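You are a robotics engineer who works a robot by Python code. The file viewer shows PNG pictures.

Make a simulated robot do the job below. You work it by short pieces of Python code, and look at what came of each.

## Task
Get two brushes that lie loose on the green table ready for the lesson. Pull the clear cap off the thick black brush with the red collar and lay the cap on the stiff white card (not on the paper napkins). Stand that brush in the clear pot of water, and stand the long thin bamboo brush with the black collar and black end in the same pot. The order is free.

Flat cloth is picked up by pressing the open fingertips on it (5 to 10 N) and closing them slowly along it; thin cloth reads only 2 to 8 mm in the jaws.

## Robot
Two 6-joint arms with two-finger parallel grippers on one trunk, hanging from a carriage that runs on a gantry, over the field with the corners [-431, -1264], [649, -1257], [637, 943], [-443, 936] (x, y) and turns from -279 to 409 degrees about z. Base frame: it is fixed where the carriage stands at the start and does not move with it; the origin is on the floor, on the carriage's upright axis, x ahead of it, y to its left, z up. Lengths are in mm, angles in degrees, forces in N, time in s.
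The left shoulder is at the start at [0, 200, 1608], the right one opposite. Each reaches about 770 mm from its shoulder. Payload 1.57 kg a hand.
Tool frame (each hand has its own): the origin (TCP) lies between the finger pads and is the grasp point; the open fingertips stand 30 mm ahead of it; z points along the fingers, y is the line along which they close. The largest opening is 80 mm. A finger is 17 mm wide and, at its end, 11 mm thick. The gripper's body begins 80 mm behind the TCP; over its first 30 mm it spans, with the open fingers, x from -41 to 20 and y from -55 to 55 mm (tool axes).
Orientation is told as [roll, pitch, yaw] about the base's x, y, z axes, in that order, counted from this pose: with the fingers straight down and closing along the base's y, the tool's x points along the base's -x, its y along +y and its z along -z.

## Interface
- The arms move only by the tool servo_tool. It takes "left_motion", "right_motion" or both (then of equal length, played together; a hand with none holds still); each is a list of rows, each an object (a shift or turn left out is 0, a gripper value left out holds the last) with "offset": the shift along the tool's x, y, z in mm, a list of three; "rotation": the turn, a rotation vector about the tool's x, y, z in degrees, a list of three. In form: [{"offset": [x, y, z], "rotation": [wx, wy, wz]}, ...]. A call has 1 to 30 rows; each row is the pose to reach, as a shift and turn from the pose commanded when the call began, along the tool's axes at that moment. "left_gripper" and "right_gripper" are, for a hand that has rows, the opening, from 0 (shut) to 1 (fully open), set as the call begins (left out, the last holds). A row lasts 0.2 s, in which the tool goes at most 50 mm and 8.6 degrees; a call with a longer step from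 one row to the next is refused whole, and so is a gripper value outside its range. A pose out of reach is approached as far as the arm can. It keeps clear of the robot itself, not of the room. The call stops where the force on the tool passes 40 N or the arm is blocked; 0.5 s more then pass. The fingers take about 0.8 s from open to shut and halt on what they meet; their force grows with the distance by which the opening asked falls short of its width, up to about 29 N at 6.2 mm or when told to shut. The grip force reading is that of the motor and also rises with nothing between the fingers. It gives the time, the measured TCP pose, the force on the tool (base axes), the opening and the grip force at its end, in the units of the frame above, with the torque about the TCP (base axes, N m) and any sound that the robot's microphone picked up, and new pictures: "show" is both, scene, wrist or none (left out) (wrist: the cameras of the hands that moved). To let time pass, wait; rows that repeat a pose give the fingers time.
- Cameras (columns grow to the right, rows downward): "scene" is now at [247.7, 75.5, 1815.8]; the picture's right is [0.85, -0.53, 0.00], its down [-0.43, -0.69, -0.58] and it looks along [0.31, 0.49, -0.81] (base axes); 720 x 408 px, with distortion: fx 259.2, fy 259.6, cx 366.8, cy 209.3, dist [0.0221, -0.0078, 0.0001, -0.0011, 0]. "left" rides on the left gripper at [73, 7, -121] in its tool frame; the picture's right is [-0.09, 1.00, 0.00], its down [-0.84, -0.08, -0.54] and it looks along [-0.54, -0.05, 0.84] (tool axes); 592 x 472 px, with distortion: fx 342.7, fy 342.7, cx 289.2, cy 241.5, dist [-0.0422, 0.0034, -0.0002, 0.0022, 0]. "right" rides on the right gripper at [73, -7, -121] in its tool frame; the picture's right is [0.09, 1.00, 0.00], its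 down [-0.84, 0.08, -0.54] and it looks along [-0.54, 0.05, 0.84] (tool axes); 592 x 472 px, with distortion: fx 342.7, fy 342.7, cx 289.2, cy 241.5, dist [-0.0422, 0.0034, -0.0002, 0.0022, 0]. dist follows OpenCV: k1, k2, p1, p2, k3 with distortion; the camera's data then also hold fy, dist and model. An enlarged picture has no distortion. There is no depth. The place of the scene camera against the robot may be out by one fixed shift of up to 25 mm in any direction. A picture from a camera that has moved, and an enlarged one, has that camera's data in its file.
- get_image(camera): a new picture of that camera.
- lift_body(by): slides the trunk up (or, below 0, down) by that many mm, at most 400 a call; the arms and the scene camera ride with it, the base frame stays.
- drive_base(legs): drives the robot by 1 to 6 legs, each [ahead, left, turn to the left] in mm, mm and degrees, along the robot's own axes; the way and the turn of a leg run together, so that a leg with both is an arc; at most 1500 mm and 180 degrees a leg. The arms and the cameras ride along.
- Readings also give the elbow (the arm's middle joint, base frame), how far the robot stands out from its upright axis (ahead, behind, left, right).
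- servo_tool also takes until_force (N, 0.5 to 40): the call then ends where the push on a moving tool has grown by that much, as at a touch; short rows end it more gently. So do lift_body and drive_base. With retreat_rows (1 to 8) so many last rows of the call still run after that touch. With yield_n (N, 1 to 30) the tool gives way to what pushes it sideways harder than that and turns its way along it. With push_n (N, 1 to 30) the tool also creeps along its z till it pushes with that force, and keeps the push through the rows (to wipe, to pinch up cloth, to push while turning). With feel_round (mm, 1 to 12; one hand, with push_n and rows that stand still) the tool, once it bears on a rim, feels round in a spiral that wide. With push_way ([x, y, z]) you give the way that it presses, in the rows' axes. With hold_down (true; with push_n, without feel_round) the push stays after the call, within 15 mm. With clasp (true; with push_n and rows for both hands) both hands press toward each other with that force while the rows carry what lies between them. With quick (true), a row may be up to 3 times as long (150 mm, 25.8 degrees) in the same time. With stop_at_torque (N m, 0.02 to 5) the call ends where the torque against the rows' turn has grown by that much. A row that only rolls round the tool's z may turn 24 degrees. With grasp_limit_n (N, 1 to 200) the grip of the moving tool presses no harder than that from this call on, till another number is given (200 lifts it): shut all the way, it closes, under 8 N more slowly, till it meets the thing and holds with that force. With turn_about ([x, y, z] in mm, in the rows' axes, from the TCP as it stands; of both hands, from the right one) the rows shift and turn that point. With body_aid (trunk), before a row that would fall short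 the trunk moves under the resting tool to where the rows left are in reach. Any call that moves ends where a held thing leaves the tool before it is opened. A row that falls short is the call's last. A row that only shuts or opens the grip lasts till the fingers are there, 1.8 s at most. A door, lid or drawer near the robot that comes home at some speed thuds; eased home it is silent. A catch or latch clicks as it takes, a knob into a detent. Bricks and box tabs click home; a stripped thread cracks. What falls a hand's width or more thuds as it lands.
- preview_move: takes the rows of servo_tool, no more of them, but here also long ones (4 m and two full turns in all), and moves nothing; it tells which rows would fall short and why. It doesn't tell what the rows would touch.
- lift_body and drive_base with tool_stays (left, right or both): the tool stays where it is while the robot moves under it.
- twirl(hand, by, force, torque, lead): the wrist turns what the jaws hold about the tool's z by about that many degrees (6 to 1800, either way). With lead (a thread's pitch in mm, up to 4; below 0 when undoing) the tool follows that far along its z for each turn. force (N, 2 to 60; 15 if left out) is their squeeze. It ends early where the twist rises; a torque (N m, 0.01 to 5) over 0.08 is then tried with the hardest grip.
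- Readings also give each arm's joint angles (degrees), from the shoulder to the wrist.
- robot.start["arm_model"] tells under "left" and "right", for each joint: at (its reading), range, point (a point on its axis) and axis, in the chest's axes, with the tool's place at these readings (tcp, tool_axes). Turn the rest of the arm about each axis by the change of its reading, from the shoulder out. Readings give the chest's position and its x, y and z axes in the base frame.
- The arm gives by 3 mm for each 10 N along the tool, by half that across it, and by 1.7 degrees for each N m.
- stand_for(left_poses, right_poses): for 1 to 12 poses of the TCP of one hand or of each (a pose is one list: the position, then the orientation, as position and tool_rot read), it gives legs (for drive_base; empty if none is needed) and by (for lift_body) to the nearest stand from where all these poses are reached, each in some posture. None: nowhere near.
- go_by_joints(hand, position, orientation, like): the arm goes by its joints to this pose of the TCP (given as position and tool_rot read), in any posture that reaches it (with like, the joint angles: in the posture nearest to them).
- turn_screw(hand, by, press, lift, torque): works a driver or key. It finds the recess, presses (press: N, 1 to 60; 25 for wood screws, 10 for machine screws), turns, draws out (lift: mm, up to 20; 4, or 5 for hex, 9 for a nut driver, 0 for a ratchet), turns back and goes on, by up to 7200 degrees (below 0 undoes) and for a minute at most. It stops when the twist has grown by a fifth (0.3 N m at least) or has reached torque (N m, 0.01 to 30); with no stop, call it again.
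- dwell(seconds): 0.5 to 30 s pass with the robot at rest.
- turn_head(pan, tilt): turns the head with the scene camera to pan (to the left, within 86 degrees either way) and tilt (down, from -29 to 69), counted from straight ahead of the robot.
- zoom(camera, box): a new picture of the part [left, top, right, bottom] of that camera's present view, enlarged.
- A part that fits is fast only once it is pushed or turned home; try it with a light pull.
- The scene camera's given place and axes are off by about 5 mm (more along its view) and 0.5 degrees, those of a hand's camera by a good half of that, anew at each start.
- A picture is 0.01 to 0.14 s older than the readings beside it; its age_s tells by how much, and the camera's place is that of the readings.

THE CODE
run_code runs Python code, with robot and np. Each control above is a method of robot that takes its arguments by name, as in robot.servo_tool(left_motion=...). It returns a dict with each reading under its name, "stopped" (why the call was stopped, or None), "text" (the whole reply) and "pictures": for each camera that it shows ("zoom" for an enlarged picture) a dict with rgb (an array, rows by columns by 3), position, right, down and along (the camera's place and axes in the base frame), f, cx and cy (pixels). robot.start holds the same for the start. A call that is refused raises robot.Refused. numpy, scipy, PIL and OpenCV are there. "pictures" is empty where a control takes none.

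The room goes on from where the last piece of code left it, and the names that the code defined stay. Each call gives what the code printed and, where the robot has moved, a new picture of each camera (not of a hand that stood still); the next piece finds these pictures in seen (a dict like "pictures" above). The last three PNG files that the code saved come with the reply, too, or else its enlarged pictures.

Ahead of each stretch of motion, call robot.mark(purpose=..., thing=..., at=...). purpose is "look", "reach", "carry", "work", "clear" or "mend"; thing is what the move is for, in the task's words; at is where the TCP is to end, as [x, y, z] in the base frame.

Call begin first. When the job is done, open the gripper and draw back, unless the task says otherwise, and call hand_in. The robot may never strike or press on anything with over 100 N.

Request:
begin()

```text
The code runs in /workdir/runs/start0.
time: 0.0
left_position: [366.9, 409.8, 1047.2]
left_tool_rot: [-0.1, 0.0, 0.0]
left_contact_force: [-0.2, -0.4, 0.3]
left_moment: [-0.01, 0.0, 0.0]
left_finger_gap: 79.9
left_finger_force: 0.1
left_joint angles: [29.8, 50.2, 0.0, 3.2, 0.0, -53.4, -29.8]
left_elbow: [217.6, 328.8, 1441.2]
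right_position: [269.9, 51.9, 986.3]
right_tool_rot: [0.0, 0.1, 0.0]
right_contact_force: [0.1, -0.5, 0.5]
right_moment: [-0.04, -0.02, 0.0]
right_finger_gap: 79.7
right_finger_force: 0.0
right_joint angles: [-42.9, 33.5, 0.0, 21.5, 0.0, -55.0, 42.9]
right_elbow: [144.6, -68.5, 1372.3]
trunk travel left (down, up): [-607.0, 29.0]
robot x, y, heading: [2.0, -0.5, 0.1]
stands out: [417.0, 94.0, 465.0, 289.0]
chest position: [1.3, 0.2, 1606.0]
chest axes: [[1.0, 0.0, 0.0], [0.0, 1.0, 0.0], [0.0, 0.0, 1.0]]
head pan, tilt: [57.8, 54.4]
at 0 s; pictures: scene, right, left
```

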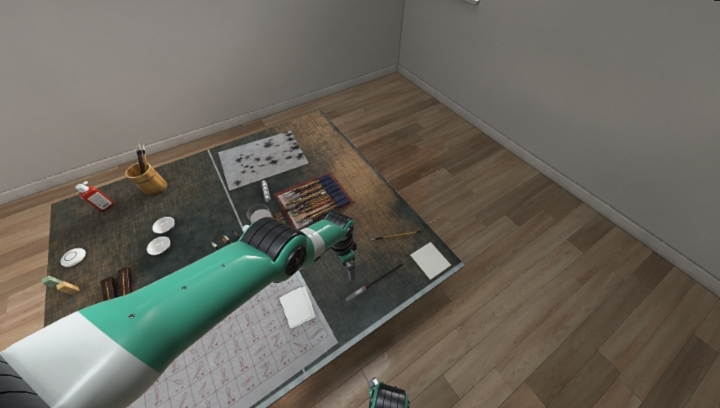

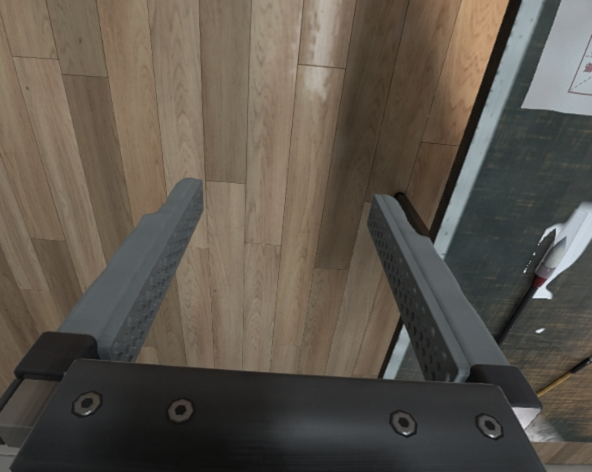

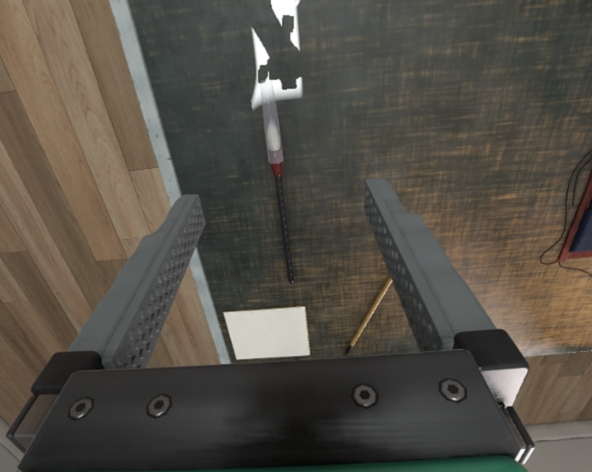

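```python
print(robot.start.keys())
for k,v in robot.start.items():
    if k not in('pictures','text'): print(k,v)
for c,p in robot.start['pictures'].items():
    print(c,{k:v for k,v in p.items() if k!='rgb'})
z1=robot.zoom(camera='scene',box=[320,200,480,320])
z2=robot.zoom(camera='scene',box=[200,150,360,270])
z3=robot.zoom(camera='scene',box=[100,100,460,404])
```

```text
dict_keys(['stopped', 'text', 'time', 'left_position', 'left_tool_rot', 'left_contact_force', 'left_moment', 'left_finger_gap', 'left_finger_force', 'left_joint angles', 'left_elbow', 'right_position', 'right_tool_rot', 'right_contact_force', 'right_moment', 'right_finger_gap', 'right_finger_force', 'right_joint angles', 'right_elbow', 'trunk travel left (down, up)', 'robot x, y, heading', 'stands out', 'chest position', 'chest axes', 'head pan, tilt', 'pictures', 'arm_model'])
stopped None
time 0.0
left_position [366.9, 409.8, 1047.2]
left_tool_rot [-0.1, 0.0, 0.0]
left_contact_force [-0.2, -0.4, 0.3]
left_moment [-0.01, 0.0, 0.0]
left_finger_gap 79.9
left_finger_force 0.1
left_joint angles [29.8, 50.2, 0.0, 3.2, 0.0, -53.4, -29.8]
left_elbow [217.6, 328.8, 1441.2]
right_position [269.9, 51.9, 986.3]
right_tool_rot [0.0, 0.1, 0.0]
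right_contact_force [0.1, -0.5, 0.5]
right_moment [-0.04, -0.02, 0.0]
right_finger_gap 79.7
right_finger_force 0.0
right_joint angles [-42.9, 33.5, 0.0, 21.5, 0.0, -55.0, 42.9]
right_elbow [144.6, -68.5, 1372.3]
trunk travel left (down, up) [-607.0, 29.0]
robot x, y, heading [2.0, -0.5, 0.1]
stands out [417.0, 94.0, 465.0, 289.0]
chest position [1.3, 0.2, 1606.0]
chest axes [[1.0, 0.0, 0.0], [0.0, 1.0, 0.0], [0.0, 0.0, 1.0]]
head pan, tilt [57.8, 54.4]
arm_model {'left': {'at': [29.84, 50.2, 0.0, 3.19, 0.0, -53.39, -29.83], 'range': [[-107.0, 107.0], [-66.0, 124.0], [0.0, 0.0], [2.0, 147.0], [-164.0, 164.0], [-55.0, 115.0], [-172.0, 172.0]], 'point': [[0.0, 199.6, 95.2], [0.0, 199.6, 0.0], [60.6, 234.3, -58.2], [220.4, 326.0, -168.2], [255.5, 346.1, -239.9], [366.8, 410.0, -335.2], [366.8, 410.0, -405.2]], 'axis': [[0.0, 0.0, 1.0], [0.4975, -0.8675, 0.0], [0.0, 0.0, 0.0], [0.4975, -0.8675, 0.0], [-0.6963, -0.3993, 0.5964], [0.4975, -0.8675, 0.0], [0.0, 0.0, 1.0]], 'slides': [False, False, False, False, False, False, False], 'tcp': [366.8, 410.0, -560.2], 'tool_axes': [[-1.0, 0.0, 0.0], [0.0, 1.0, 0.0], [0.0, 0.0, -1.0]]}, 'right': {'at': [-42.9, 33.54, 0.0, 21.49, 0.0, -55.0, 42.91], 'range': [[-107.0, 107.0], [-66.0, 124.0], [0.0, 0.0], [2.0, 147.0], [-164.0, 164.0], [-55.0, 115.0], [-172.0, 172.0]], 'point': [[0.0, -199.6, 95.2], [0.0, -199.6, 0.0], [36.8, -165.4, -75.7], [143.0, -66.7, -234.0], [174.1, -37.8, -304.5], [270.1, 51.4, -396.1], [270.1, 51.4, -466.1]], 'axis': [[0.0, 0.0, -1.0], [0.6807, -0.7326, 0.0], [0.0, 0.0, 0.0], [0.6807, -0.7326, 0.0], [0.6003, 0.5578, -0.5732], [0.6807, -0.7326, 0.0], [0.0003, 0.0003, -1.0]], 'slides': [False, False, False, False, False, False, False], 'tcp': [270.2, 51.5, -621.1], 'tool_axes': [[-1.0, 0.0002, -0.0003], [0.0002, 1.0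, 0.0003], [0.0003, 0.0003, -1.0]]}}
scene {'position': array([ 247.7,   75.5, 1815.8]), 'right': array([ 0.8458, -0.5336,  0.    ]), 'down': array([-0.434 , -0.688 , -0.5817]), 'along': array([ 0.3104,  0.492 , -0.8134]), 'f': 259.2, 'cx': 366.8, 'cy': 209.3, 'fy': 259.6, 'dist': array([ 0.0221, -0.0078,  0.0001, -0.0011,  0.    ]), 'model': 'radial', 'age_s': 0.03}
right {'position': array([ 196. ,   44.3, 1107.2]), 'right': array([-9.340e-02,  9.957e-01,  5.000e-04]), 'down': array([0.8363, 0.0782, 0.5426]), 'along': array([ 0.5402,  0.0511, -0.84  ]), 'f': 342.7, 'cx': 289.2, 'cy': 241.5, 'fy': 342.7, 'dist': array([-0.0422,  0.0034, -0.0002,  0.0022,  0.    ]), 'model': 'radial', 'age_s': 0.021}
left {'position': array([ 291.9,  415.8, 1169. ]), 'right': array([ 0.0913,  0.9959, -0.0014]), 'down': array([ 0.837 , -0.076 ,  0.5419]), 'along': array([ 0.5395, -0.0506, -0.8405]), 'f': 342.7, 'cx': 289.2, 'cy': 241.5, 'fy': 342.7, 'dist': array([-0.0422,  0.0034, -0.0002,  0.0022,  0.    ]), 'model': 'radial', 'age_s': 0.018}
at 0 s; pictures: 002_zoom.png, 003_zoom.png, 004_zoom.png
```

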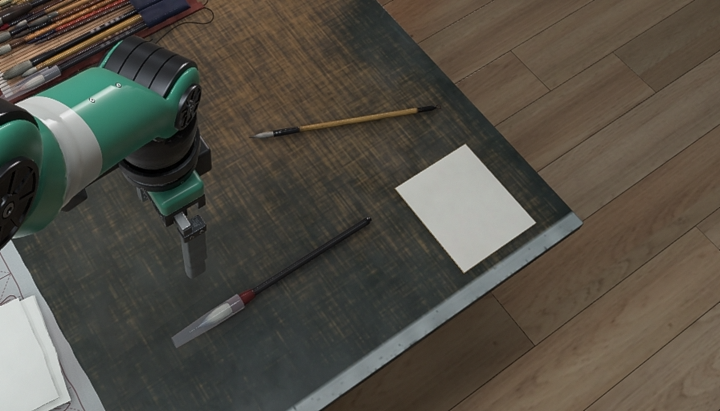

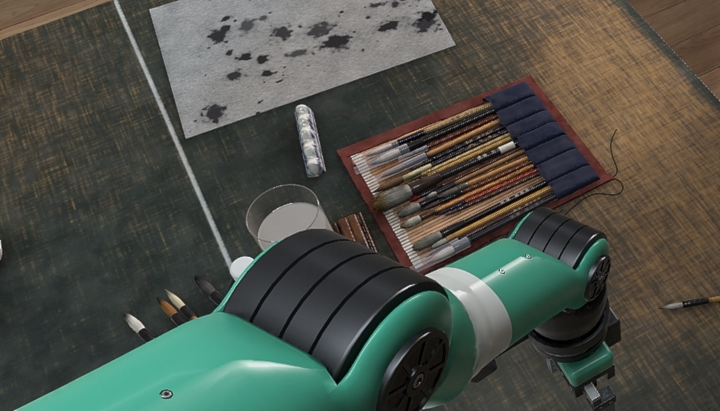

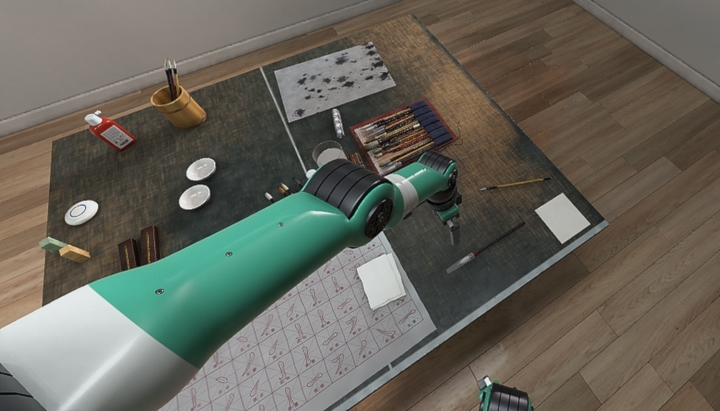

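```python
import cv2
from PIL import Image
from scipy.spatial.transform import Rotation as Rot
def ray(p,u,v):
    f=p['f']; fy=p.get('fy',f)
    if 'dist' in p and p['dist'] is not None:
        K=np.array([[f,0,p['cx']],[0,fy,p['cy']],[0,0,1.]])
        x,y=cv2.undistortPoints(np.array([[[u,v]]],float),K,np.array(p['dist'],float))[0,0]
    else:
        x=(u-p['cx'])/f; y=(v-p['cy'])/fy
    d=np.array(p['right'])*x+np.array(p['down'])*y+np.array(p['along'])
    return np.array(p['position'],float),d/np.linalg.norm(d)
def onz(p,u,v,z):
    o,d=ray(p,u,v); return o+d*(z-o[2])/d[2]
def tri(*obs):
    A=np.zeros((3,3));b=np.zeros(3);rs=[]
    for p,u,v in obs:
        o,d=ray(p,u,v);M=np.eye(3)-np.outer(d,d);A+=M;b+=M@o;rs.append((o,M))
    X=np.linalg.solve(A,b)
    return X,[round(float(np.linalg.norm(M@(X-o))),1) for o,M in rs]
def proj(p,X):
    d=np.array(X,float)-p['position']
    c=np.array([d@p['right'],d@p['down'],d@p['along']])
    f=p['f'];fy=p.get('fy',f)
    K=np.array([[f,0,p['cx']],[0,fy,p['cy']],[0,0,1.]])
    dist=np.array(p['dist'],float) if p.get('dist') is not None else np.zeros(5)
    return cv2.projectPoints(c.reshape(1,3),np.zeros(3),np.zeros(3),K,dist)[0].ravel()
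np.set_printoptions(precision=1,suppress=True)
S1=z1['pictures']['zoom'];S2=z2['pictures']['zoom'];S3=z3['pictures']['zoom']
print({k:v for k,v in S1.items() if k!='rgb'})
L1=robot.zoom(camera='left',box=[190,50,370,200])['pictures']['zoom']
L2=robot.zoom(camera='left',box=[210,240,410,380])['pictures']['zoom']
R1=robot.zoom(camera='right',box=[432,180,592,420])['pictures']['zoom']
for p in (L1,L2,R1): print(p['rgb'].shape)
```

```text
{'position': array([ 247.7,   75.5, 1815.8]), 'right': array([ 0.8, -0.5,  0. ]), 'down': array([-0.4, -0.7, -0.6]), 'along': array([ 0.3,  0.5, -0.8]), 'f': 893.1, 'cx': 245.9, 'cy': 31.8, 'age_s': 0.03}
(476, 592, 3)
(476, 592, 3)
(476, 592, 3)
at 0 s; pictures: 005_zoom.png, 006_zoom.png, 007_zoom.png
```

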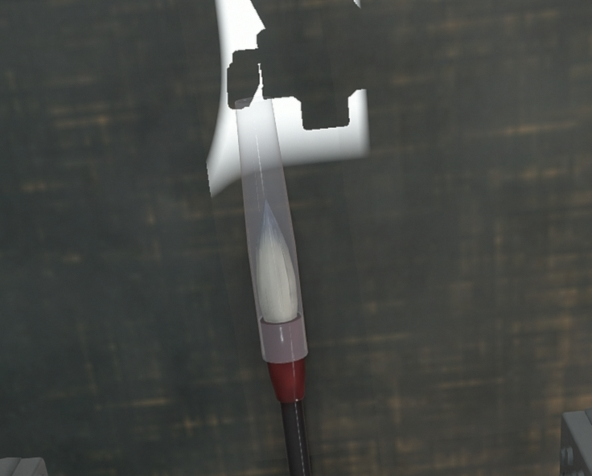

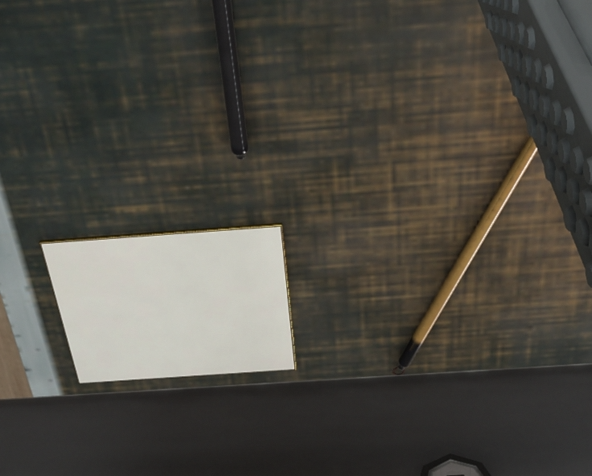

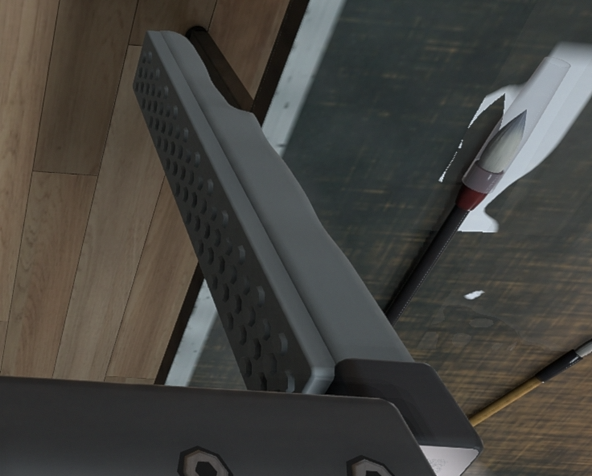

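```python
np.set_printoptions(precision=2,suppress=True)
print('card',tri((S1,395,188),(L2,283,225)),tri((S1,466,144),(L2,295,370)),tri((S1,536,223),(L2,79,383)),tri((S1,464,272),(L2,41,242)))
print('black end',tri((S1,369,220),(L2,240,155)))
print('collar end',tri((S1,254,292),(L1,291,399),(R1,463,208)),tri((L1,291,399),(R1,463,208)))
print('cap mouth',tri((S1,241,301),(L1,286,358),(R1,475,187)),tri((L1,286,358),(R1,475,187)))
print('cap tip',tri((S1,174,342),(L1,254,100),(R1,558,58)))
print('bristle tip',tri((L1,267,203),(R1,526,110)))
print('bamboo end',tri((S1,436,107),(L2,403,365)),tri((S1,417,110),(L2,416,344)))
print('bamboo collar',tri((S1,299,129),(R1,540,378)),tri((S1,273,133),(R1,576,355)))
Sa=robot.zoom(camera='scene',box=[335,255,410,310])['pictures']['zoom']
Sb=robot.zoom(camera='scene',box=[360,215,430,255])['pictures']['zoom']
Sc=robot.zoom(camera='scene',box=[230,185,295,235])['pictures']['zoom']
```

```text
card (array([684.47, 404.76, 754.73]), [1.8, 1.8]) (array([802.5 , 404.11, 758.8 ]), [1.9, 1.9]) (array([803.26, 269.55, 758.83]), [1.1, 1.1]) (array([685.5 , 268.87, 755.64]), [0.4, 0.4])
black end (array([627.59, 385.65, 759.91]), [2.0, 2.0])
collar end (array([449.71, 384.45, 772.89]), [4.8, 2.6, 2.6]) (array([448.79, 386.86, 773.93]), [0.4, 0.4])
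cap mouth (array([431.99, 383.93, 772.7 ]), [4.9, 2.9, 2.4]) (array([432.  , 386.81, 773.12]), [0.1, 0.1])
cap tip (array([340.02, 384.09, 772.95]), [4.8, 2.3, 3.7])
bristle tip (array([373.3 , 386.86, 774.17]), [1.0, 1.0])
bamboo end (array([805.7 , 470.73, 757.45]), [1.9, 1.9]) (array([775.81, 477.22, 766.87]), [1.8, 1.8])
bamboo collar (array([618.18, 535.43, 773.76]), [2.8, 2.8]) (array([586.28, 547.63, 774.43]), [1.5, 1.5])
at 0 s; pictures: 008_zoom.png, 009_zoom.png, 010_zoom.png
```

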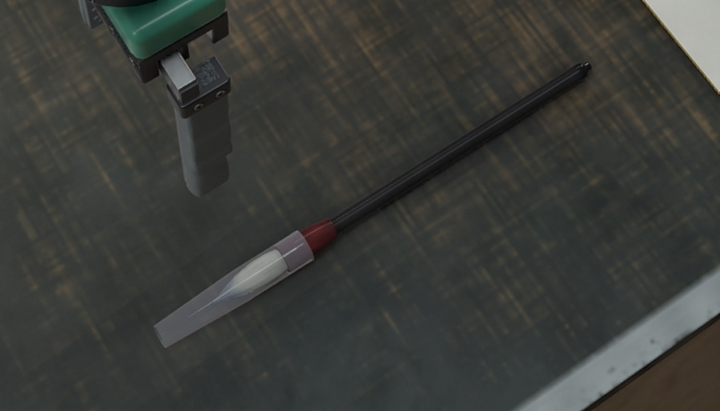

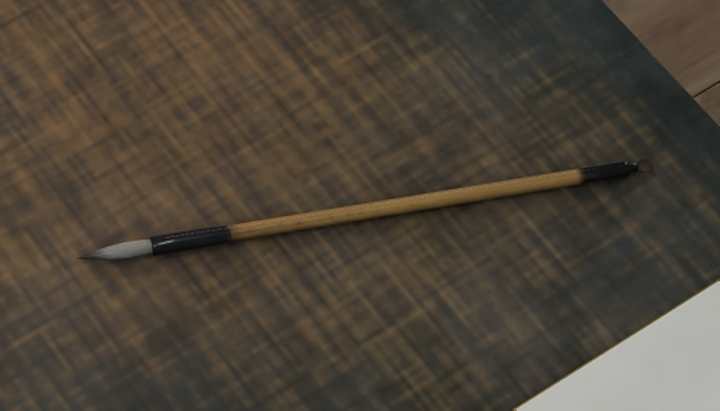

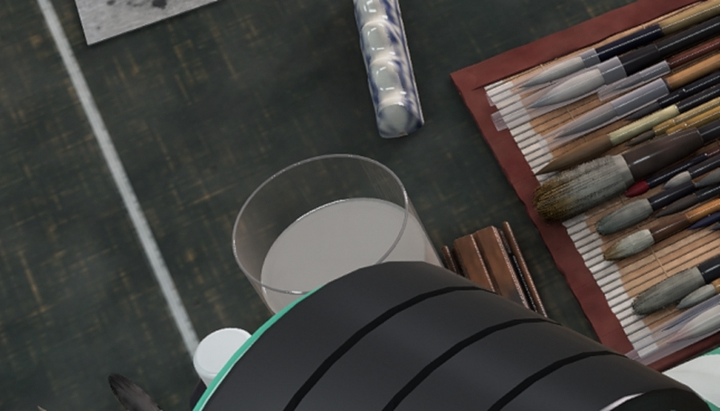

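```python
from scipy.optimize import least_squares
obs=[[(S1,395,188),(L2,283,225)],[(S1,466,144),(L2,295,370)],[(S1,536,223),(L2,79,383)],[(S1,464,272),(L2,41,242)],
[(Sa,586,69),(L2,240,155)],[(Sa,334,227),(L1,291,399),(R1,463,208)],[(Sa,304,247),(L1,286,358),(R1,475,187)],[(Sa,160,336),(L1,254,100),(R1,558,58)],
[(Sb,636,168),(L2,403,365)],[(Sb,582,177),(L2,416,344)],[(Sb,231,233),(R1,540,378)],[(Sb,151,246),(R1,576,355)]]
def sh(p,s):
    q=dict(p);q['position']=np.array(p['position'])+s;return q
def isS(p): return p['position'][2]>1500
def res(s):
    r=[]
    for ob in obs:
        ob2=[(sh(p,s) if isS(p) else p,u,v) for p,u,v in ob]
        X,_=tri(*ob2)
        for p,u,v in ob2:
            o,d=ray(p,u,v); r+=list((np.eye(3)-np.outer(d,d))@(X-o))
    return np.array(r+list(s*0.1))
f=least_squares(res,np.zeros(3));sS=f.x;print(sS,np.abs(f.fun).max())
for ob in obs: print(tri(*[(sh(p,sS) if isS(p) else p,u,v) for p,u,v in ob]))
rim=[(233,240),(245,203),(275,174),(310,158),(345,154),(380,164),(403,186),(409,212),(400,243),(262,283),(242,266),(290,293)]
wat=[(261,277),(272,245),(300,217),(340,200),(375,197),(405,207),(424,228),(268,305)]
def circ(P):
    P=np.array(P)[:,:2];A=np.c_[2*P,np.ones(len(P))];s=np.linalg.lstsq(A,(P**2).sum(1),rcond=None)[0];r=np.sqrt(s[2]+s[0]**2+s[1]**2);return s[:2],r,np.abs(np.linalg.norm(P-s[:2],axis=1)-r).max()
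for z in (760,780,800,820,840,860,880):
    print(z,circ([onz(sh(Sc,sS),u,v,z) for u,v in rim]),circ([onz(sh(Sc,sS),u,v,z) for u,v in wat]))
for nm,uv in dict(tip=(80,258),col0=(151,246),col1=(231,233),e0=(582,177),e1=(636,168)).items(): print(nm,onz(sh(Sb,sS),*uv,764))
im=Image.fromarray(Sc['rgb']).crop((180,120,540,400)).resize((1080,840),Image.LANCZOS);im.save('pot.png')
```

```text
[ 0.05  9.09 -7.19] 2.1631591897090043
(array([675.82, 406.5 , 765.64]), [0.2, 0.2])
(array([792.5 , 406.02, 768.38]), [0.2, 0.2])
(array([793.03, 274.08, 768.57]), [0.7, 0.7])
(array([676.83, 273.53, 766.44]), [1.2, 1.2])
(array([619.34, 387.5 , 771.55]), [0.5, 0.5])
(array([448.69, 386.49, 773.94]), [0.6, 0.6, 0.5])
(array([430.73, 386.03, 773.91]), [1.7, 1.2, 0.7])
(array([339.77, 386.38, 773.27]), [1.2, 1.2, 2.3])
(array([794.3 , 471.05, 767.85]), [0.0, 0.0])
(array([766.85, 477.5 , 775.5 ]), [0.0, 0.0])
(array([618.64, 539.59, 772.03]), [0.4, 0.4])
(array([585.96, 551.58, 772.99]), [1.2, 1.2])
760 (array([186.84, 990.52]), np.float64(50.95995867177301), np.float64(1.4462726379638724)) (array([188.92, 954.33]), np.float64(48.16666144904257), np.float64(0.3791983493126878))
780 (array([188.  , 973.24]), np.float64(49.98800445597955), np.float64(1.4186880239864976)) (array([190.04, 937.74]), np.float64(47.24798351294223), np.float64(0.3719659369698576))
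800 (array([189.16, 955.96]), np.float64(49.01605024017834), np.float64(1.3911034100248614)) (array([191.16, 921.16]), np.float64(46.32930557683296), np.float64(0.36473352461549524))
820 (array([190.32, 938.68]), np.float64(48.04409602437376), np.float64(1.3635187960615198)) (array([192.28, 904.57]), np.float64(45.41062764073218), np.float64(0.3575011122739795))
840 (array([191.49, 921.41]), np.float64(47.07214180857673), np.float64(1.3359341820896091)) (array([193.41, 887.98]), np.float64(44.49194970462078), np.float64(0.35026869991894927))
860 (array([192.65, 904.13]), np.float64(46.100187592773835), np.float64(1.3083495681268928)) (array([194.53, 871.39]), np.float64(43.57327176854485), np.float64(0.34303628760099514))
880 (array([193.81, 886.85]), np.float64(45.1282333769647), np.float64(1.2807649541731934)) (array([195.65, 854.8 ]), np.float64(42.65459383242343), np.float64(0.3358038752367065))
tip [558.01 568.12 764.  ]
col0 [588.   556.37 764.  ]
col1 [621.84 542.82 764.  ]
e0 [772.64 481.89 764.  ]
e1 [796.35 472.53 764.  ]
at 0 s; pictures: pot.png
```

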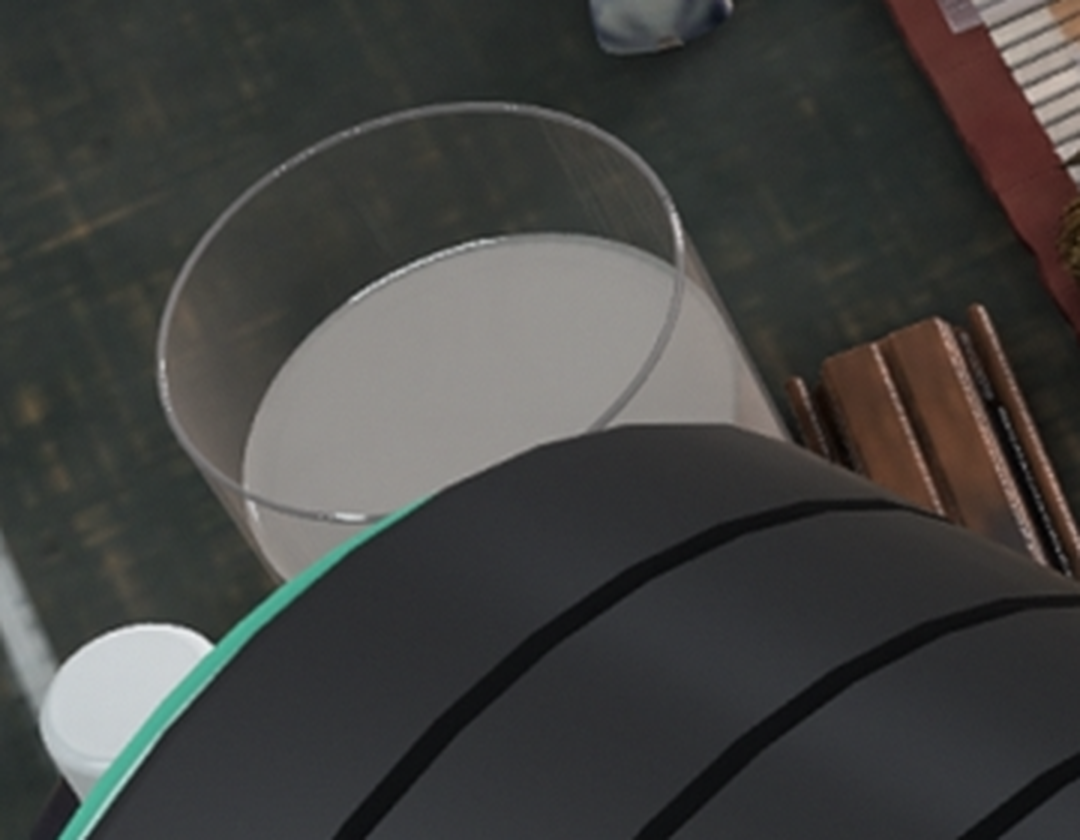

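```python
AM=robot.start['arm_model']
R0=np.diag([-1.,1,-1])
def rot2R(r): return Rot.from_euler('xyz',r,degrees=True).as_matrix()@R0
def R2rot(R): return Rot.from_matrix(R@R0.T).as_euler('xyz',degrees=True)
def Rz(a): return Rot.from_euler('z',a,degrees=True).as_matrix()
def Ry(a): return Rot.from_euler('y',a,degrees=True).as_matrix()
def Rx(a): return Rot.from_euler('x',a,degrees=True).as_matrix()
def fk(h,q):
    m=AM[h];R=np.eye(3);t=np.zeros(3);pts=[]
    for i in range(7):
        a=np.array(m['axis'][i]);p=np.array(m['point'][i]);pts.append(R@p+t)
        if np.linalg.norm(a)<.5: continue
        Ri=Rot.from_rotvec(a/np.linalg.norm(a)*np.radians(q[i]-m['at'][i])).as_matrix()
        t=t+R@(p-Ri@p);R=R@Ri
    return R@np.array(m['tcp'])+t,R@np.array(m['tool_axes']).T,pts
LU=304.7;LF=237.4;aU=6.3;aF=-8.1
def ik(h,P,R,st):
    # analytic, st=(bx,by,heading,chestz); returns the list of (q, margin)
    B=Rz(st[2]);p=B.T@(np.array(P,float)-[st[0],st[1],st[3]]);Rc=B.T@R
    sg=1 if h=='left' else -1
    w=p-225*Rc[:,2]-[0,sg*199.6,0]
    out=[]
    for back in (0,1):
        az=np.degrees(np.arctan2(w[1],w[0]));r=np.hypot(w[0],w[1])
        if back: az=(az+360)%360-180;r=-r
        D=np.hypot(r,w[2]);c=(D*D-LU*LU-LF*LF)/(2*LU*LF)
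        if abs(c)>1: continue
        e=np.arccos(c);u=np.arctan2(r,-w[2])-np.arctan2(LF*np.sin(e),LU+LF*np.cos(e))
        j2=np.degrees(u)-aU;j4=np.degrees(e)+aU-aF
        F=Rz(az)@Ry(-(j2+j4));M=F.T@Rc@R0.T
        a,b,cc=Rot.from_matrix(M).as_euler('ZYZ',degrees=True)
        for (a1,b1,c1) in ((a,b,cc),(a+180,-b,cc+180)):
            wr=lambda x:(x+180)%360-180
            q=np.array([sg*az,j2,0,j4,wr(a1),-b1,wr(c1)])
            rg=np.array(AM[h]['range']);mg=np.delete(np.minimum(q-rg[:,0],rg[:,1]-q),2).min()
            out.append((q,mg,542-D))
    return out
import warnings;warnings.simplefilter('ignore')
q=[20,10,0,60,30,-40,25]
for h in('left','right'):
    P,R,_=fk(h,q);print([ (s[0].round(1),round(s[1],1)) for s in ik(h,P,R,(0,0,0,0))])
print(robot.stand_for(right_poses=[[555,387,790,0,12,0],[555,387,850,0,12,0]]))
```

```text
[(array([ 20.,  10.,   0.,  60.,  30., -40.,  25.]), np.float64(15.0)), (array([  20.,   10.,    0.,   60., -150.,   40., -155.]), np.float64(14.0)), (array([-160. ,  -62.2,    0. ,   60. ,  -32.8,  -36.4, -103.7]), np.float64(-53.0)), (array([-160. ,  -62.2,    0. ,   60. ,  147.2,   36.4,   76.3]), np.float64(-53.0))]
[(array([ 20.,  10.,   0.,  60., -30., -40., -25.]), np.float64(15.0)), (array([ 20.,  10.,   0.,  60., 150.,  40., 155.]), np.float64(14.0)), (array([-160. ,  -62.2,    0. ,   60. ,   32.8,  -36.4,  103.7]), np.float64(-53.0)), (array([-160. ,  -62.2,    0. ,   60. , -147.2,   36.4,  -76.3]), np.float64(-53.0))]
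{'stopped': None, 'text': 'legs: None\nby: None', 'legs': None, 'by': None, 'pictures': {}}
at 0 s; pictures: scene
```

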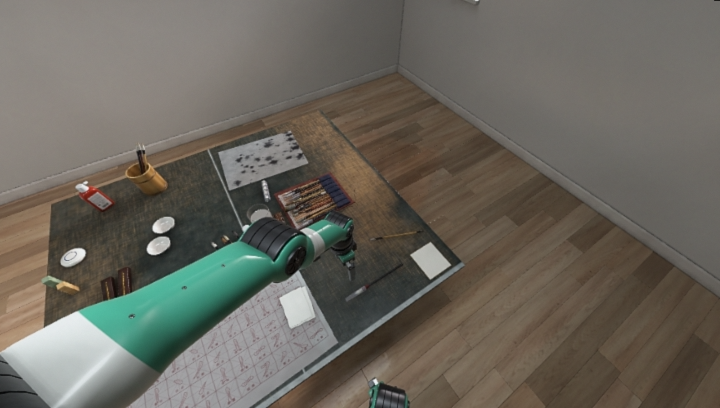

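```python
def best(h,P,R,st):
    s=[x for x in ik(h,P,R,st) if abs(x[0][4])<100]
    if not s: return None,-99,-99
    return max(s,key=lambda x:x[1])
def score(poses,st):
    m=99
    for h,P,R in poses:
        q,mg,dr=best(h,P,R,st); m=min(m,mg,dr)
        if m<-20: break
    return m
def gp(C,R,d=25): return np.array(C,float)-d*R[:,2]
import itertools,time
t0=time.time()
for t in (10,15,20):
    RA=rot2R([0,t,0]);A=gp((550,386.5,768),RA)
    r=[]
    for hd in (60,75,90,105):
        for bx in (520,560,600,635):
            for by in (180,220,260,300,340,380):
                for cz in range(1400,1540,15):
                    st=(bx,by,hd,cz)
                    r.append((round(score([('right',A,RA),('right',A+[0,0,50],RA)],st),1),st))
    r.sort(reverse=True);print(t,r[:12])
print(time.time()-t0)
```

```text
10 [(np.float64(18.6), (520, 380, 105, 1520)), (np.float64(15.6), (520, 380, 105, 1505)), (np.float64(14.1), (520, 380, 90, 1520)), (np.float64(14.1), (520, 380, 90, 1505)), (np.float64(13.2), (560, 380, 105, 1505)), (np.float64(13.2), (560, 380, 90, 1505)), (np.float64(12.9), (520, 380, 90, 1490)), (np.float64(12.8), (520, 380, 105, 1490)), (np.float64(12.0), (560, 380, 75, 1505)), (np.float64(10.3), (600, 380, 105, 1505)), (np.float64(10.2), (560, 380, 105, 1490)), (np.float64(10.2), (520, 380, 90, 1475))]
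15 [(np.float64(15.4), (560, 380, 105, 1505)), (np.float64(14.4), (560, 380, 90, 1505)), (np.float64(14.3), (520, 300, 105, 1520)), (np.float64(13.5), (600, 380, 105, 1505)), (np.float64(13.2), (520, 340, 90, 1520)), (np.float64(13.1), (600, 380, 90, 1505)), (np.float64(12.5), (520, 380, 105, 1520)), (np.float64(12.4), (560, 380, 105, 1490)), (np.float64(12.4), (560, 380, 90, 1490)), (np.float64(12.3), (520, 380, 75, 1520)), (np.float64(12.2), (600, 380, 75, 1505)), (np.float64(11.3), (560, 380, 90, 1520))]
20 [(np.float64(18.0), (520, 300, 105, 1520)), (np.float64(17.2), (520, 300, 105, 1505)), (np.float64(16.1), (520, 340, 90, 1520)), (np.float64(16.0), (520, 380, 75, 1520)), (np.float64(15.4), (520, 340, 90, 1505)), (np.float64(14.9), (560, 340, 90, 1505)), (np.float64(14.5), (560, 300, 105, 1505)), (np.float64(13.9), (600, 380, 105, 1505)), (np.float64(13.9), (560, 380, 75, 1505)), (np.float64(13.8), (520, 260, 105, 1520)), (np.float64(13.7), (600, 380, 90, 1505)), (np.float64(13.5), (520, 380, 75, 1505))]
1.8196754455566406
at 0 s; pictures: none, as the robot has not moved
```

```python
from scipy.optimize import differential_evolution
bam_b=np.array([558-796,568-472.5,0]);bam_b/=np.linalg.norm(bam_b);bam_yaw=np.degrees(np.arctan2(-bam_b[1],-bam_b[0]));print(bam_yaw)
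bam_tip=np.array([556,563,767.])
def plan1(x,tr=12):
    bx,by,hd,cz,px,py,pz,pyaw,proll,tl,cyaw=x
    st=(bx,by,hd,cz)
    RA=rot2R([0,tr,0]);A=gp((550,386.5,768),RA)
    F=Rz(pyaw)@Rx(proll);b=F@[-1,0,0]
    RB=F@RA;Cb=np.array([px,py,pz]);RL=F@rot2R([0,tl,0]);Cl=Cb+b*150
    RC=rot2R([0,tl,cyaw]);Cc=np.array([738,340,772])
    return st,[('right',A,RA),('right',A+[0,0,35],RA),('right',gp(Cb,RB),RB),('right',gp(Cb-b*45,RB),RB),('left',gp(Cl,RL),RL),('left',gp(Cl,RL,70),RL),('left',gp(Cl+b*45,RL),RL),('left',gp(Cc,RC),RC),('left',gp(Cc,RC)+[0,0,40],RC)]
def obj(x):
    st,ps=plan1(x); 
    ms=[]
    for h,P,R in ps:
        s=[y for y in ik(h,P,R,st) if abs(y[0][4])<100]
        if not s:
            B=Rz(st[2]);p=B.T@(P-[st[0],st[1],st[3]]);w=p-225*(B.T@R)[:,2]-[0,199.6*(1 if h=='left' else -1),0];ms.append(542-np.linalg.norm(w)-5)
        else:
            q,mg,dr=max(s,key=lambda y:y[1]);ms.append(min(mg,dr))
    return -min(ms)+0.01*np.hypot(x[4]-550,x[5]-386)
t0=time.time()
r=differential_evolution(obj,[(450,638),(120,340),(60,110),(1400,1540),(520,760),(330,560),(810,920),(-30,30),(0,40),(-30,0),(-40,40)],maxiter=45,popsize=8,seed=1,polish=False)
print(r.x,r.fun,time.time()-t0)
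st,ps=plan1(r.x)
for h,P,R in ps: print(h,P,R2rot(R),best(h,P,R,st))
```

```text
-21.863642386765928
[ 629.92  337.26   60.25 1482.01  559.11  391.91  816.71  -23.8    35.58
  -23.64    2.16] -10.01635494699141 15.666777849197388
right [555.2  386.5  792.45] [ 0. 12.  0.] (array([ -83.36,   11.91,    0.  ,   36.87,  -11.16,  -39.61, -135.57]), np.float64(15.394446091477384), np.float64(10.124938645073371))
right [555.2  386.5  827.45] [ 0. 12.  0.] (array([ 96.64, -55.83,   0.  ,  59.54,  28.17, -15.14,   8.45]), np.float64(10.171133018560184), np.float64(40.74860816250174))
right [558.12 376.79 836.6 ] [ 36.18   9.73 -16.75] (array([ 60.82, -45.06,   0.  ,  37.72,  77.44,  38.31, -94.33]), np.float64(20.93767040108763), np.float64(10.914323137295128))
right [599.3  358.63 836.6 ] [ 36.18   9.73 -16.75] (array([  56.05,  -47.47,    0.  ,   52.48,   88.69,   36.89, -114.5 ]), np.float64(18.529930724485496), np.float64(29.094719695022377))
left [407.32 444.29 835.34] [ 37.99 -19.03 -38.09] (array([-40.32, -43.81,   0.  ,  50.4 ,  10.77,  35.34, -62.58]), np.float64(22.19449629887709), np.float64(26.016856432633404))
left [381.13 429.63 868.87] [ 37.99 -19.03 -38.09] (array([-39.06, -53.22,   0.  ,  61.6 ,   9.75,  33.56, -62.85]), np.float64(12.778728732555749), np.float64(44.50583231417613))
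left [366.14 462.45 835.34] [ 37.99 -19.03 -38.09] (array([-48.21, -42.35,   0.  ,  39.01,  16.21,  45.04, -59.34]), np.float64(23.65066917412527), np.float64(12.15708569664082))
left [727.98 339.62 794.9 ] [  0.   -23.64   2.16] (array([-89.16,   3.79,   0.  ,  44.63, -24.35, -30.14,  50.28]), np.float64(17.837385629415635), np.float64(18.36007696179115))
left [727.98 339.62 834.9 ] [  0.   -23.64   2.16] (array([-89.16,  -3.89,   0.  ,  66.88, -17.41, -43.78,  41.66]), np.float64(11.221019140300264), np.float64(54.84486526444715))
at 0 s; pictures: none, as the robot has not moved
```

```python
for off in ([0,0,20],[0,0,50],[0,0,100],[0,0,-20],[0,0,-50],[-20,0,0],[-50,0,0],[20,0,0],[50,0,0],[147,-210,135]):
    r=robot.preview_move(left_motion=[{'offset':off,'rotation':[0,0,0]}]);print(off,r['text'])
print(robot.stand_for(left_poses=[[550,387,792,0,0,0],[550,387,840,0,0,0]]))
print(robot.stand_for(left_poses=[[550,387,792,0,-10,0],[550,387,840,0,-10,0]]))
print(robot.stand_for(left_poses=[[550,387,792,0,0,0]]))
```

```text
[0, 0, 20] left hand would fall short: row 1 (row 1: joint 5 at its end (1 is at the shoulder); short by 16.0 mm and 0.0 degrees; no clear posture reaches the last pose from here; it does with the tool turned by [21.0, -21.0, 0.0] degrees about the base axes; with body_aid the robot looks for a place from which the rows are in reach)
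[0, 0, 50] left hand would fall short: row 1 (row 1: joint 5 at its end (1 is at the shoulder); short by 46.0 mm and 0.0 degrees; the last pose is in reach with the trunk moved by -50.0 mm; with body_aid the robot looks for a place from which the rows are in reach)
[0, 0, 100] left hand would fall short: row 1 (row 1: joint 5 at its end (1 is at the shoulder); short by 96.0 mm and 0.0 degrees; the last pose is in reach with the trunk moved by -100.0 mm; with body_aid the robot looks for a place from which the rows are in reach)
[0, 0, -20] left hand would fall short: row 1 (row 1: joint 3, 5 at its end (1 is at the shoulder); short by 17.0 mm and 0.0 degrees; no clear posture reaches the last pose from here; it does with the tool turned by [0.0, -30.0, 0.0] degrees about the base axes; with body_aid the robot looks for a place from which the rows are in reach)
[0, 0, -50] left hand would fall short: row 1 (row 1: joint 3, 5 at its end (1 is at the shoulder); short by 47.0 mm and 0.0 degrees; no clear posture reaches the last pose from here; it does with the tool turned by [30.0, 0.0, 0.0] degrees about the base axes; with body_aid the robot looks for a place from which the rows are in reach)
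[-20, 0, 0] left hand would fall short: row 1 (row 1: joint 5 at its end (1 is at the shoulder); short by 17.0 mm and 0.0 degrees; no clear posture reaches the last pose from here; it does with the tool turned by [21.0, -21.0, 0.0] degrees about the base axes; with body_aid the robot looks for a place from which the rows are in reach)
[-50, 0, 0] left hand would fall short: row 1 (row 1: joint 5 at its end (1 is at the shoulder); short by 46.0 mm and 0.0 degrees; no clear posture reaches the last pose from here; with body_aid the robot looks for a place from which the rows are in reach)
[20, 0, 0] left hand would fall short: row 1 (row 1: joint 3, 5 at its end (1 is at the shoulder); short by 18.0 mm and 0.0 degrees; no clear posture reaches the last pose from here; it does with the tool turned by [21.0, -21.0, 0.0] degrees about the base axes; with body_aid the robot looks for a place from which the rows are in reach)
[50, 0, 0] left hand would fall short: row 1 (row 1: joint 3, 5 at its end (1 is at the shoulder); short by 48.0 mm and 0.0 degrees; no clear posture reaches the last pose from here; it does with the tool turned by [30.0, 0.0, 0.0] degrees about the base axes; with body_aid the robot looks for a place from which the rows are in reach)
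[147, -210, 135] left hand would fall short: row 1 (row 1: joint 3 at its end (1 is at the shoulder); short by 284.0 mm and 0.0 degrees; another posture of the arm reaches the last pose; with body_aid the robot looks for a place from which the rows are in reach)
{'stopped': None, 'text': 'legs: [[525.0, 75.0, 0.0]]\nby: -200.0', 'legs': [[525.0, 75.0, 0.0]], 'by': -200.0, 'pictures': {}}
{'stopped': None, 'text': 'legs: [[525.0, 75.0, 0.0]]\nby: -200.0', 'legs': [[525.0, 75.0, 0.0]], 'by': -200.0, 'pictures': {}}
{'stopped': None, 'text': 'legs: [[525.0, 0.0, 0.0]]\nby: -200.0', 'legs': [[525.0, 0.0, 0.0]], 'by': -200.0, 'pictures': {}}
at 0 s; pictures: scene
```

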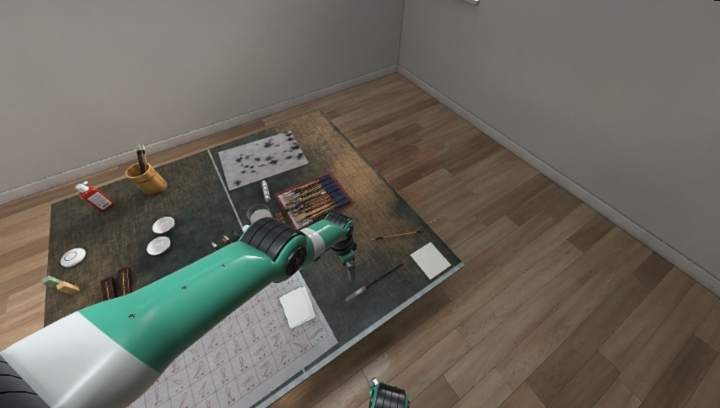

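```python
def ikn(h,P,R,st):
    B=Rz(st[2]);p=B.T@(np.array(P,float)-[st[0],st[1],st[3]]);Rc=B.T@R
    sg=1 if h=='left' else -1
    w=p-225*Rc[:,2]-[0,sg*199.6,0]
    az=np.degrees(np.arctan2(w[1],w[0]));r=np.hypot(w[0],w[1]);D=np.hypot(r,w[2])
    e=np.arccos(np.clip((D*D-LU*LU-LF*LF)/(2*LU*LF),-1,1));u=np.arctan2(r,-w[2])-np.arctan2(LF*np.sin(e),LU+LF*np.cos(e))
    j2=np.degrees(u)-aU;j4=np.degrees(e)+aU-aF
    M=(Rz(az)@Ry(-(j2+j4))).T@Rc@R0.T
    a,b,c=Rot.from_matrix(M).as_euler('ZYZ',degrees=True)
    wr=lambda x:(x+180)%360-180
    if abs(a)>90: a,b,c=wr(a+180),-b,wr(c+180)
    q=np.array([sg*az,j2,0,j4,sg*a,-b,sg*c])
    rg=np.array(AM[h]['range']);mg=np.delete(np.minimum(q-rg[:,0],rg[:,1]-q),2).min()
    return q,mg,542-D,r
def plan1(x,tl=-8):
    bx,by,hd,cz,px,py,pz,pyaw,proll,ppitch,tr,cyaw=x
    st=(bx,by,hd,cz)
    RA=rot2R([0,tl,0]);A=gp((552,386.5,768),RA)
    F=rot2R([proll,ppitch,pyaw])@R0.T;b=F@[-1,0,0]
    RB=F@RA;Cb=np.array([px,py,pz]);RL=F@rot2R([0,tr,0]);Cl=Cb+b*155
    RC=rot2R([0,tr,cyaw]);Cc=np.array([735,335,772])
    return st,[('left',A,RA),('left',A+[0,0,35],RA),('left',gp(Cb,RB),RB),('left',gp(Cb-b*40,RB),RB),('right',gp(Cl,RL),RL),('right',gp(Cl,RL,65),RL),('right',gp(Cl+b*40,RL),RL),('right',gp(Cc,RC),RC),('right',gp(Cc,RC)+[0,0,40],RC)],Cl+b*100
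def obj(x):
    st,ps,tip=plan1(x); ms=[]
    for h,P,R in ps:
        q,mg,dr,r=ikn(h,P,R,st);ms.append(min(mg,dr,(r-110)/3,abs(q[5])-5))
    ms.append((tip[2]-790)/2)
    return -min(ms)+0.01*np.hypot(x[4]-550,x[5]-386)+0.003*np.hypot(x[0],x[1])+0.01*abs(x[7])
t0=time.time()
r=differential_evolution(obj,[(300,638),(50,300),(0,80),(1420,1540),(450,760),(280,560),(810,920),(40,140),(-35,35),(-20,20),(-28,-10),(20,120)],maxiter=70,popsize=8,seed=1,polish=False)
print(r.x,r.fun,time.time()-t0)
st,ps,tip=plan1(r.x)
for h,P,R in ps: print(h,P,R2rot(R),ikn(h,P,R,st))
```

```text
[ 544.86  253.99   57.25 1527.22  599.37  547.64  830.79  133.71  -27.37
   -2.27  -11.23   70.45] -5.952177987861171 19.9151828289032
left [548.52 386.5  792.76] [ 0. -8.  0.] (array([-47.33,  -0.95,   0.  ,  37.72,   2.84, -28.93, -12.32]), np.float64(26.07454476236966), np.float64(10.916715411483096), np.float64(142.34840324505547))
left [548.52 386.5  827.76] [ 0. -8.  0.] (array([-47.33, -10.18,   0.  ,  61.62,   1.99, -43.58, -11.27]), np.float64(11.420290383491817), np.float64(44.54758047076132), np.float64(142.34840324505547))
left [594.15 536.63 852.62] [-27.75  -9.36 137.43] (array([-33.29,  -1.56,   0.  ,  52.36, -35.62, -33.03, 138.35]), np.float64(21.97214634066094), np.float64(28.905069469936848), np.float64(186.19298647729426))
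left [566.53 565.52 854.2 ] [-27.75  -9.36 137.43] (array([-21.  ,  -3.81,   0.  ,  55.44, -28.95, -28.57, 121.65]), np.float64(26.433791355139956), np.float64(33.743751425879736), np.float64(176.73809599158028))
right [702.2  423.75 846.22] [-28.03 -12.22 138.97] (array([-48.56,  -1.36,   0.  ,  48.91, -39.18, -27.46,   1.91]), np.float64(27.54341395794575), np.float64(23.909672113086117), np.float64(177.06519815380855))
right [695.5  404.66 880.73] [-28.03 -12.22 138.97] (array([-52.71, -10.85,   0.  ,  70.18, -30.57, -39.05,  -5.37]), np.float64(15.946946790132273), np.float64(61.8347721048811), np.float64(160.948720672446))
right [729.82 394.86 844.64] [-28.03 -12.22 138.97] (array([-41.04,  -7.66,   0.  ,  55.  , -35.35, -23.93,  -7.98]), np.float64(31.069241208937616), np.float64(33.03141978848339), np.float64(142.9692972949236))
right [733.37 330.41 796.52] [  0.   -11.23  70.45] (array([-30.36,  -1.42,   0.  ,  39.12,  -7.24, -27.14,  23.29]), np.float64(27.859543024542376), np.float64(12.266307684270942), np.float64(143.2103547318127))
right [733.37 330.41 836.52] [  0.   -11.23  70.45] (array([-30.36, -11.21,   0.  ,  64.8 ,  -4.84, -42.94,  20.39]), np.float64(12.055289778417773), np.float64(50.65784639254866), np.float64(143.2103547318127))
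at 0 s; pictures: none, as the robot has not moved
```

```python
from scipy.interpolate import PchipInterpolator
from scipy.spatial.transform import RotationSpline, Slerp
x=[545,215,60,1510, 575,530,850, 135,-28,0,-15,80]
st,ps,tip=plan1(x)
for h,P,R in ps: print(h,P,R2rot(R),ikn(h,P,R,st))
last=dict(robot.start)
def upd(r):
    for k,v in r.items():
        if k not in('pictures',): last[k]=v
    return r
def pose(h): return np.array(last[h+'_position'],float),rot2R(last[h+'_tool_rot'])
def stand(): 
    a=last['robot x, y, heading'];return (a[0],a[1],a[2],last['chest position'][2])
def path(h,wps,n=None,v=35,w=6.5,start=None,ease=True):
    P0,Rr=start or pose(h)
    Ps=np.array([P0]+[np.array(p,float) for p,_ in wps]);Rs=Rot.from_matrix([Rr]+[R for _,R in wps])
    d=[max(np.linalg.norm(Ps[i+1]-Ps[i])/v,np.degrees((Rs[i].inv()*Rs[i+1]).magnitude())/w,0.3) for i in range(len(wps))]
    s=np.r_[0,np.cumsum(d)]
    if n is None: n=int(np.ceil(s[-1]*(1.2 if ease else 1)))+(1 if ease else 0)
    u=np.arange(1,n+1)/n
    if ease: u=0.6*u+0.4*(3*u*u-2*u**3)
    u=np.clip(u*s[-1],0,s[-1])
    Pi=PchipInterpolator(s,Ps)(u) if len(wps)>1 else P0+np.outer(u/s[-1],Ps[1]-P0)
    Ri=(RotationSpline(s,Rs)(u) if len(wps)>1 else Slerp(s,Rs)(u)).as_matrix()
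    return list(zip(Pi,Ri))
def rows(h,pp,start=None):
    P0,Rr=start or pose(h)
    return [{'offset':[float(a) for a in Rr.T@(P-P0)],'rotation':[float(a) for a in Rot.from_matrix(Rr.T@R).as_rotvec(degrees=True)]} for P,R in pp]
def chk(h,pp,st=None,verbose=False):
    st=st or stand();o=[ikn(h,P,R,st) for P,R in pp]
    if verbose:
        for (P,R),a in zip(pp,o): print('  ',P.round(0),a[0].round(0),round(a[1],1),round(a[2],1))
    print(h,'rows',len(pp),'min joint margin',round(min(a[1] for a in o),1),'min reach margin',round(min(a[2] for a in o),1),'end q',o[-1][0].round(0))
def rep(r,hs=('left','right')):
    print('t',r.get('time'),'stopped',r.get('stopped'),'stand',stand())
    for h in hs: print(h,last[h+'_position'],last[h+'_tool_rot'],'F',last[h+'_contact_force'],'gap',last[h+'_finger_gap'],last[h+'_finger_force'],'q',last[h+'_joint angles'])
    for k in r:
        if 'sound' in k or 'heard' in k: print(k,r[k])
def leg(x,y,hd):
    bx,by,h0,_=stand();th=hd-h0;d=Rz(-(h0+th/2))[:2,:2]@np.array([x-bx,y-by]);k=np.sinc(np.radians(th/2)/np.pi)
    return [float(d[0]/k),float(d[1]/k),float(th)]
print(leg(545,215,60))
```

```text
left [548.52 386.5  792.76] [ 0. -8.  0.] (array([-33.7 ,  -2.54,   0.  ,  47.32,   5.78, -37.74, -30.66]), np.float64(17.25935843426342), np.float64(21.76079211140177), np.float64(161.81736288052093))
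left [548.52 386.5  827.76] [ 0. -8.  0.] (array([-33.7 ,  -9.65,   0.  ,  66.9 ,   4.61, -50.17, -29.03]), np.float64(4.831272281572609), np.float64(54.90296179556424), np.float64(161.81736288052093))
left [569.24 519.32 871.86] [-28.23  -7.06 138.77] (array([-23.27,  -8.68,   0.  ,  71.54, -19.51, -37.77, 113.1 ]), np.float64(17.22613930648088), np.float64(64.81774880019981), np.float64(181.27042440912018))
left [540.96 547.61 871.86] [-28.23  -7.06 138.77] (array([-10.56,  -8.92,   0.  ,  71.77, -10.37, -34.81,  94.6 ]), np.float64(20.190807408269023), np.float64(65.32655847238846), np.float64(179.92675110480565))
right [681.16 407.81 871.32] [-28.83 -13.21 142.17] (array([-50.68,  -6.03,   0.  ,  67.36, -29.34, -38.75,  -8.63]), np.float64(16.25277812639529), np.float64(55.85475963146905), np.float64(191.62666620541938))
right [675.65 387.66 905.44] [-28.83 -13.21 142.17] (array([-54.69, -12.94,   0.  ,  83.43, -26.59, -48.55, -10.15]), np.float64(6.4472071680302605), np.float64(93.69786391852244), np.float64(175.15202497551533))
right [709.44 379.52 871.32] [-28.83 -13.21 142.17] (array([-44.62, -12.48,   0.  ,  73.28, -26.43, -35.79, -15.96]), np.float64(19.209979800491205), np.float64(68.74780779188137), np.float64(156.04878050730326))
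right [733.88 328.63 796.15] [  0. -15.  80.] (array([-27.83,  -3.11,   0.  ,  47.11,  -4.15, -29.2 ,  11.19]), np.float64(25.79720781439944), np.float64(21.494516418350713), np.float64(156.18993076049756))
right [733.88 328.63 836.15] [  0. -15.  80.] (array([-27.83, -11.09,   0.  ,  69.1 ,  -2.95, -43.18,   9.72]), np.float64(11.817715374991124), np.float64(59.501839418689656), np.float64(156.18993076049756))
[605.1104536658567, -89.39156827231142, 59.9]
at 0 s; pictures: none, as the robot has not moved
```

```python
robot.mark(purpose='reach',thing='thick black brush with the red collar',at=[552,387,793])
r=upd(robot.drive_base(legs=[leg(545,215,60)]));rep(r);print(r['text'])
```

```text
t 3.5 stopped None stand (536.6, 211.6, 60.1, 1607.9)
left [362.8, 734.0, 1046.9] [0.0, 0.1, 60.0] F [0.0, 0.8, 0.5] gap 79.9 0.0 q [29.8, 50.2, 0.0, 3.2, 0.0, -53.4, -29.8]
right [624.7, 469.9, 987.2] [0.0, -0.1, 59.9] F [-0.4, -0.6, 0.5] gap 79.7 0.0 q [-42.9, 33.5, 0.0, 21.5, 0.0, -55.0, 42.9]
time: 3.5
left_position: [362.8, 734.0, 1046.9]
left_tool_rot: [0.0, 0.1, 60.0]
left_contact_force: [0.0, 0.8, 0.5]
left_moment: [0.02, 0.01, 0.0]
left_finger_gap: 79.9
left_finger_force: 0.0
left_joint angles: [29.8, 50.2, 0.0, 3.2, 0.0, -53.4, -29.8]
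left_elbow: [361.2, 565.1, 1437.9]
right_position: [624.7, 469.9, 987.2]
right_tool_rot: [0.0, -0.1, 59.9]
right_contact_force: [-0.4, -0.6, 0.5]
right_moment: [0.01, 0.02, 0.03]
right_finger_gap: 79.7
right_finger_force: 0.0
right_joint angles: [-42.9, 33.5, 0.0, 21.5, 0.0, -55.0, 42.9]
right_elbow: [665.5, 300.7, 1372.6]
trunk travel left (down, up): [-607.0, 29.0]
robot x, y, heading: [536.6, 211.6, 60.1]
stands out: [417.0, 94.0, 465.0, 289.0]
chest position: [534.8, 210.6, 1607.9]
chest axes: [[0.4997, 0.8662, -0.0001], [-0.8662, 0.4997, 0.0], [0.0, 0.0001, 1.0]]
head pan, tilt: [57.8, 54.4]
cut short: leg 1
at 4 s; pictures: scene, right, left
```

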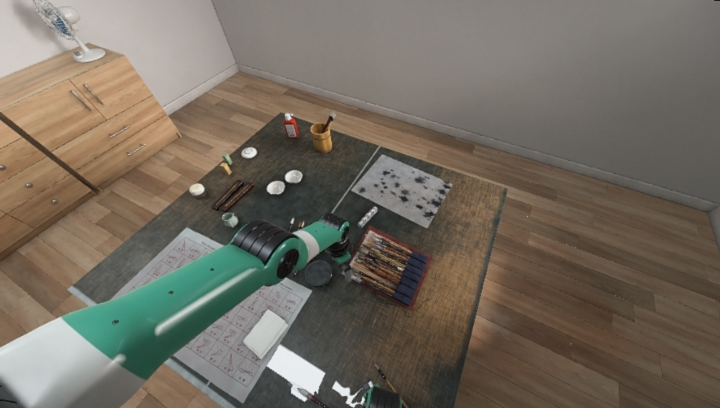

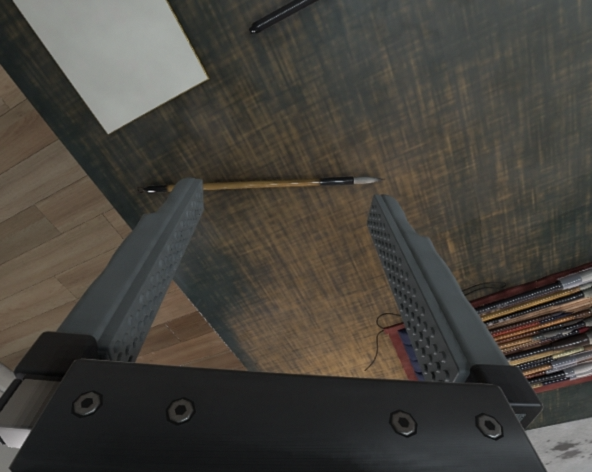

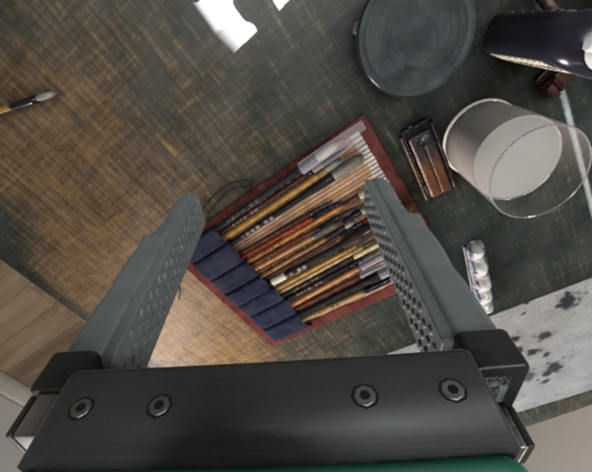

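```python
V2=dict(seen)
L3=robot.zoom(camera='left',box=[432,90,592,230])['pictures']['zoom']
L4=robot.zoom(camera='left',box=[412,0,592,130])['pictures']['zoom']
R2=robot.zoom(camera='right',box=[130,100,400,260])['pictures']['zoom']
R3=robot.zoom(camera='right',box=[80,0,330,150])['pictures']['zoom']
```

```text
at 4 s; pictures: 030_zoom.png, 031_zoom.png, 032_zoom.png
```

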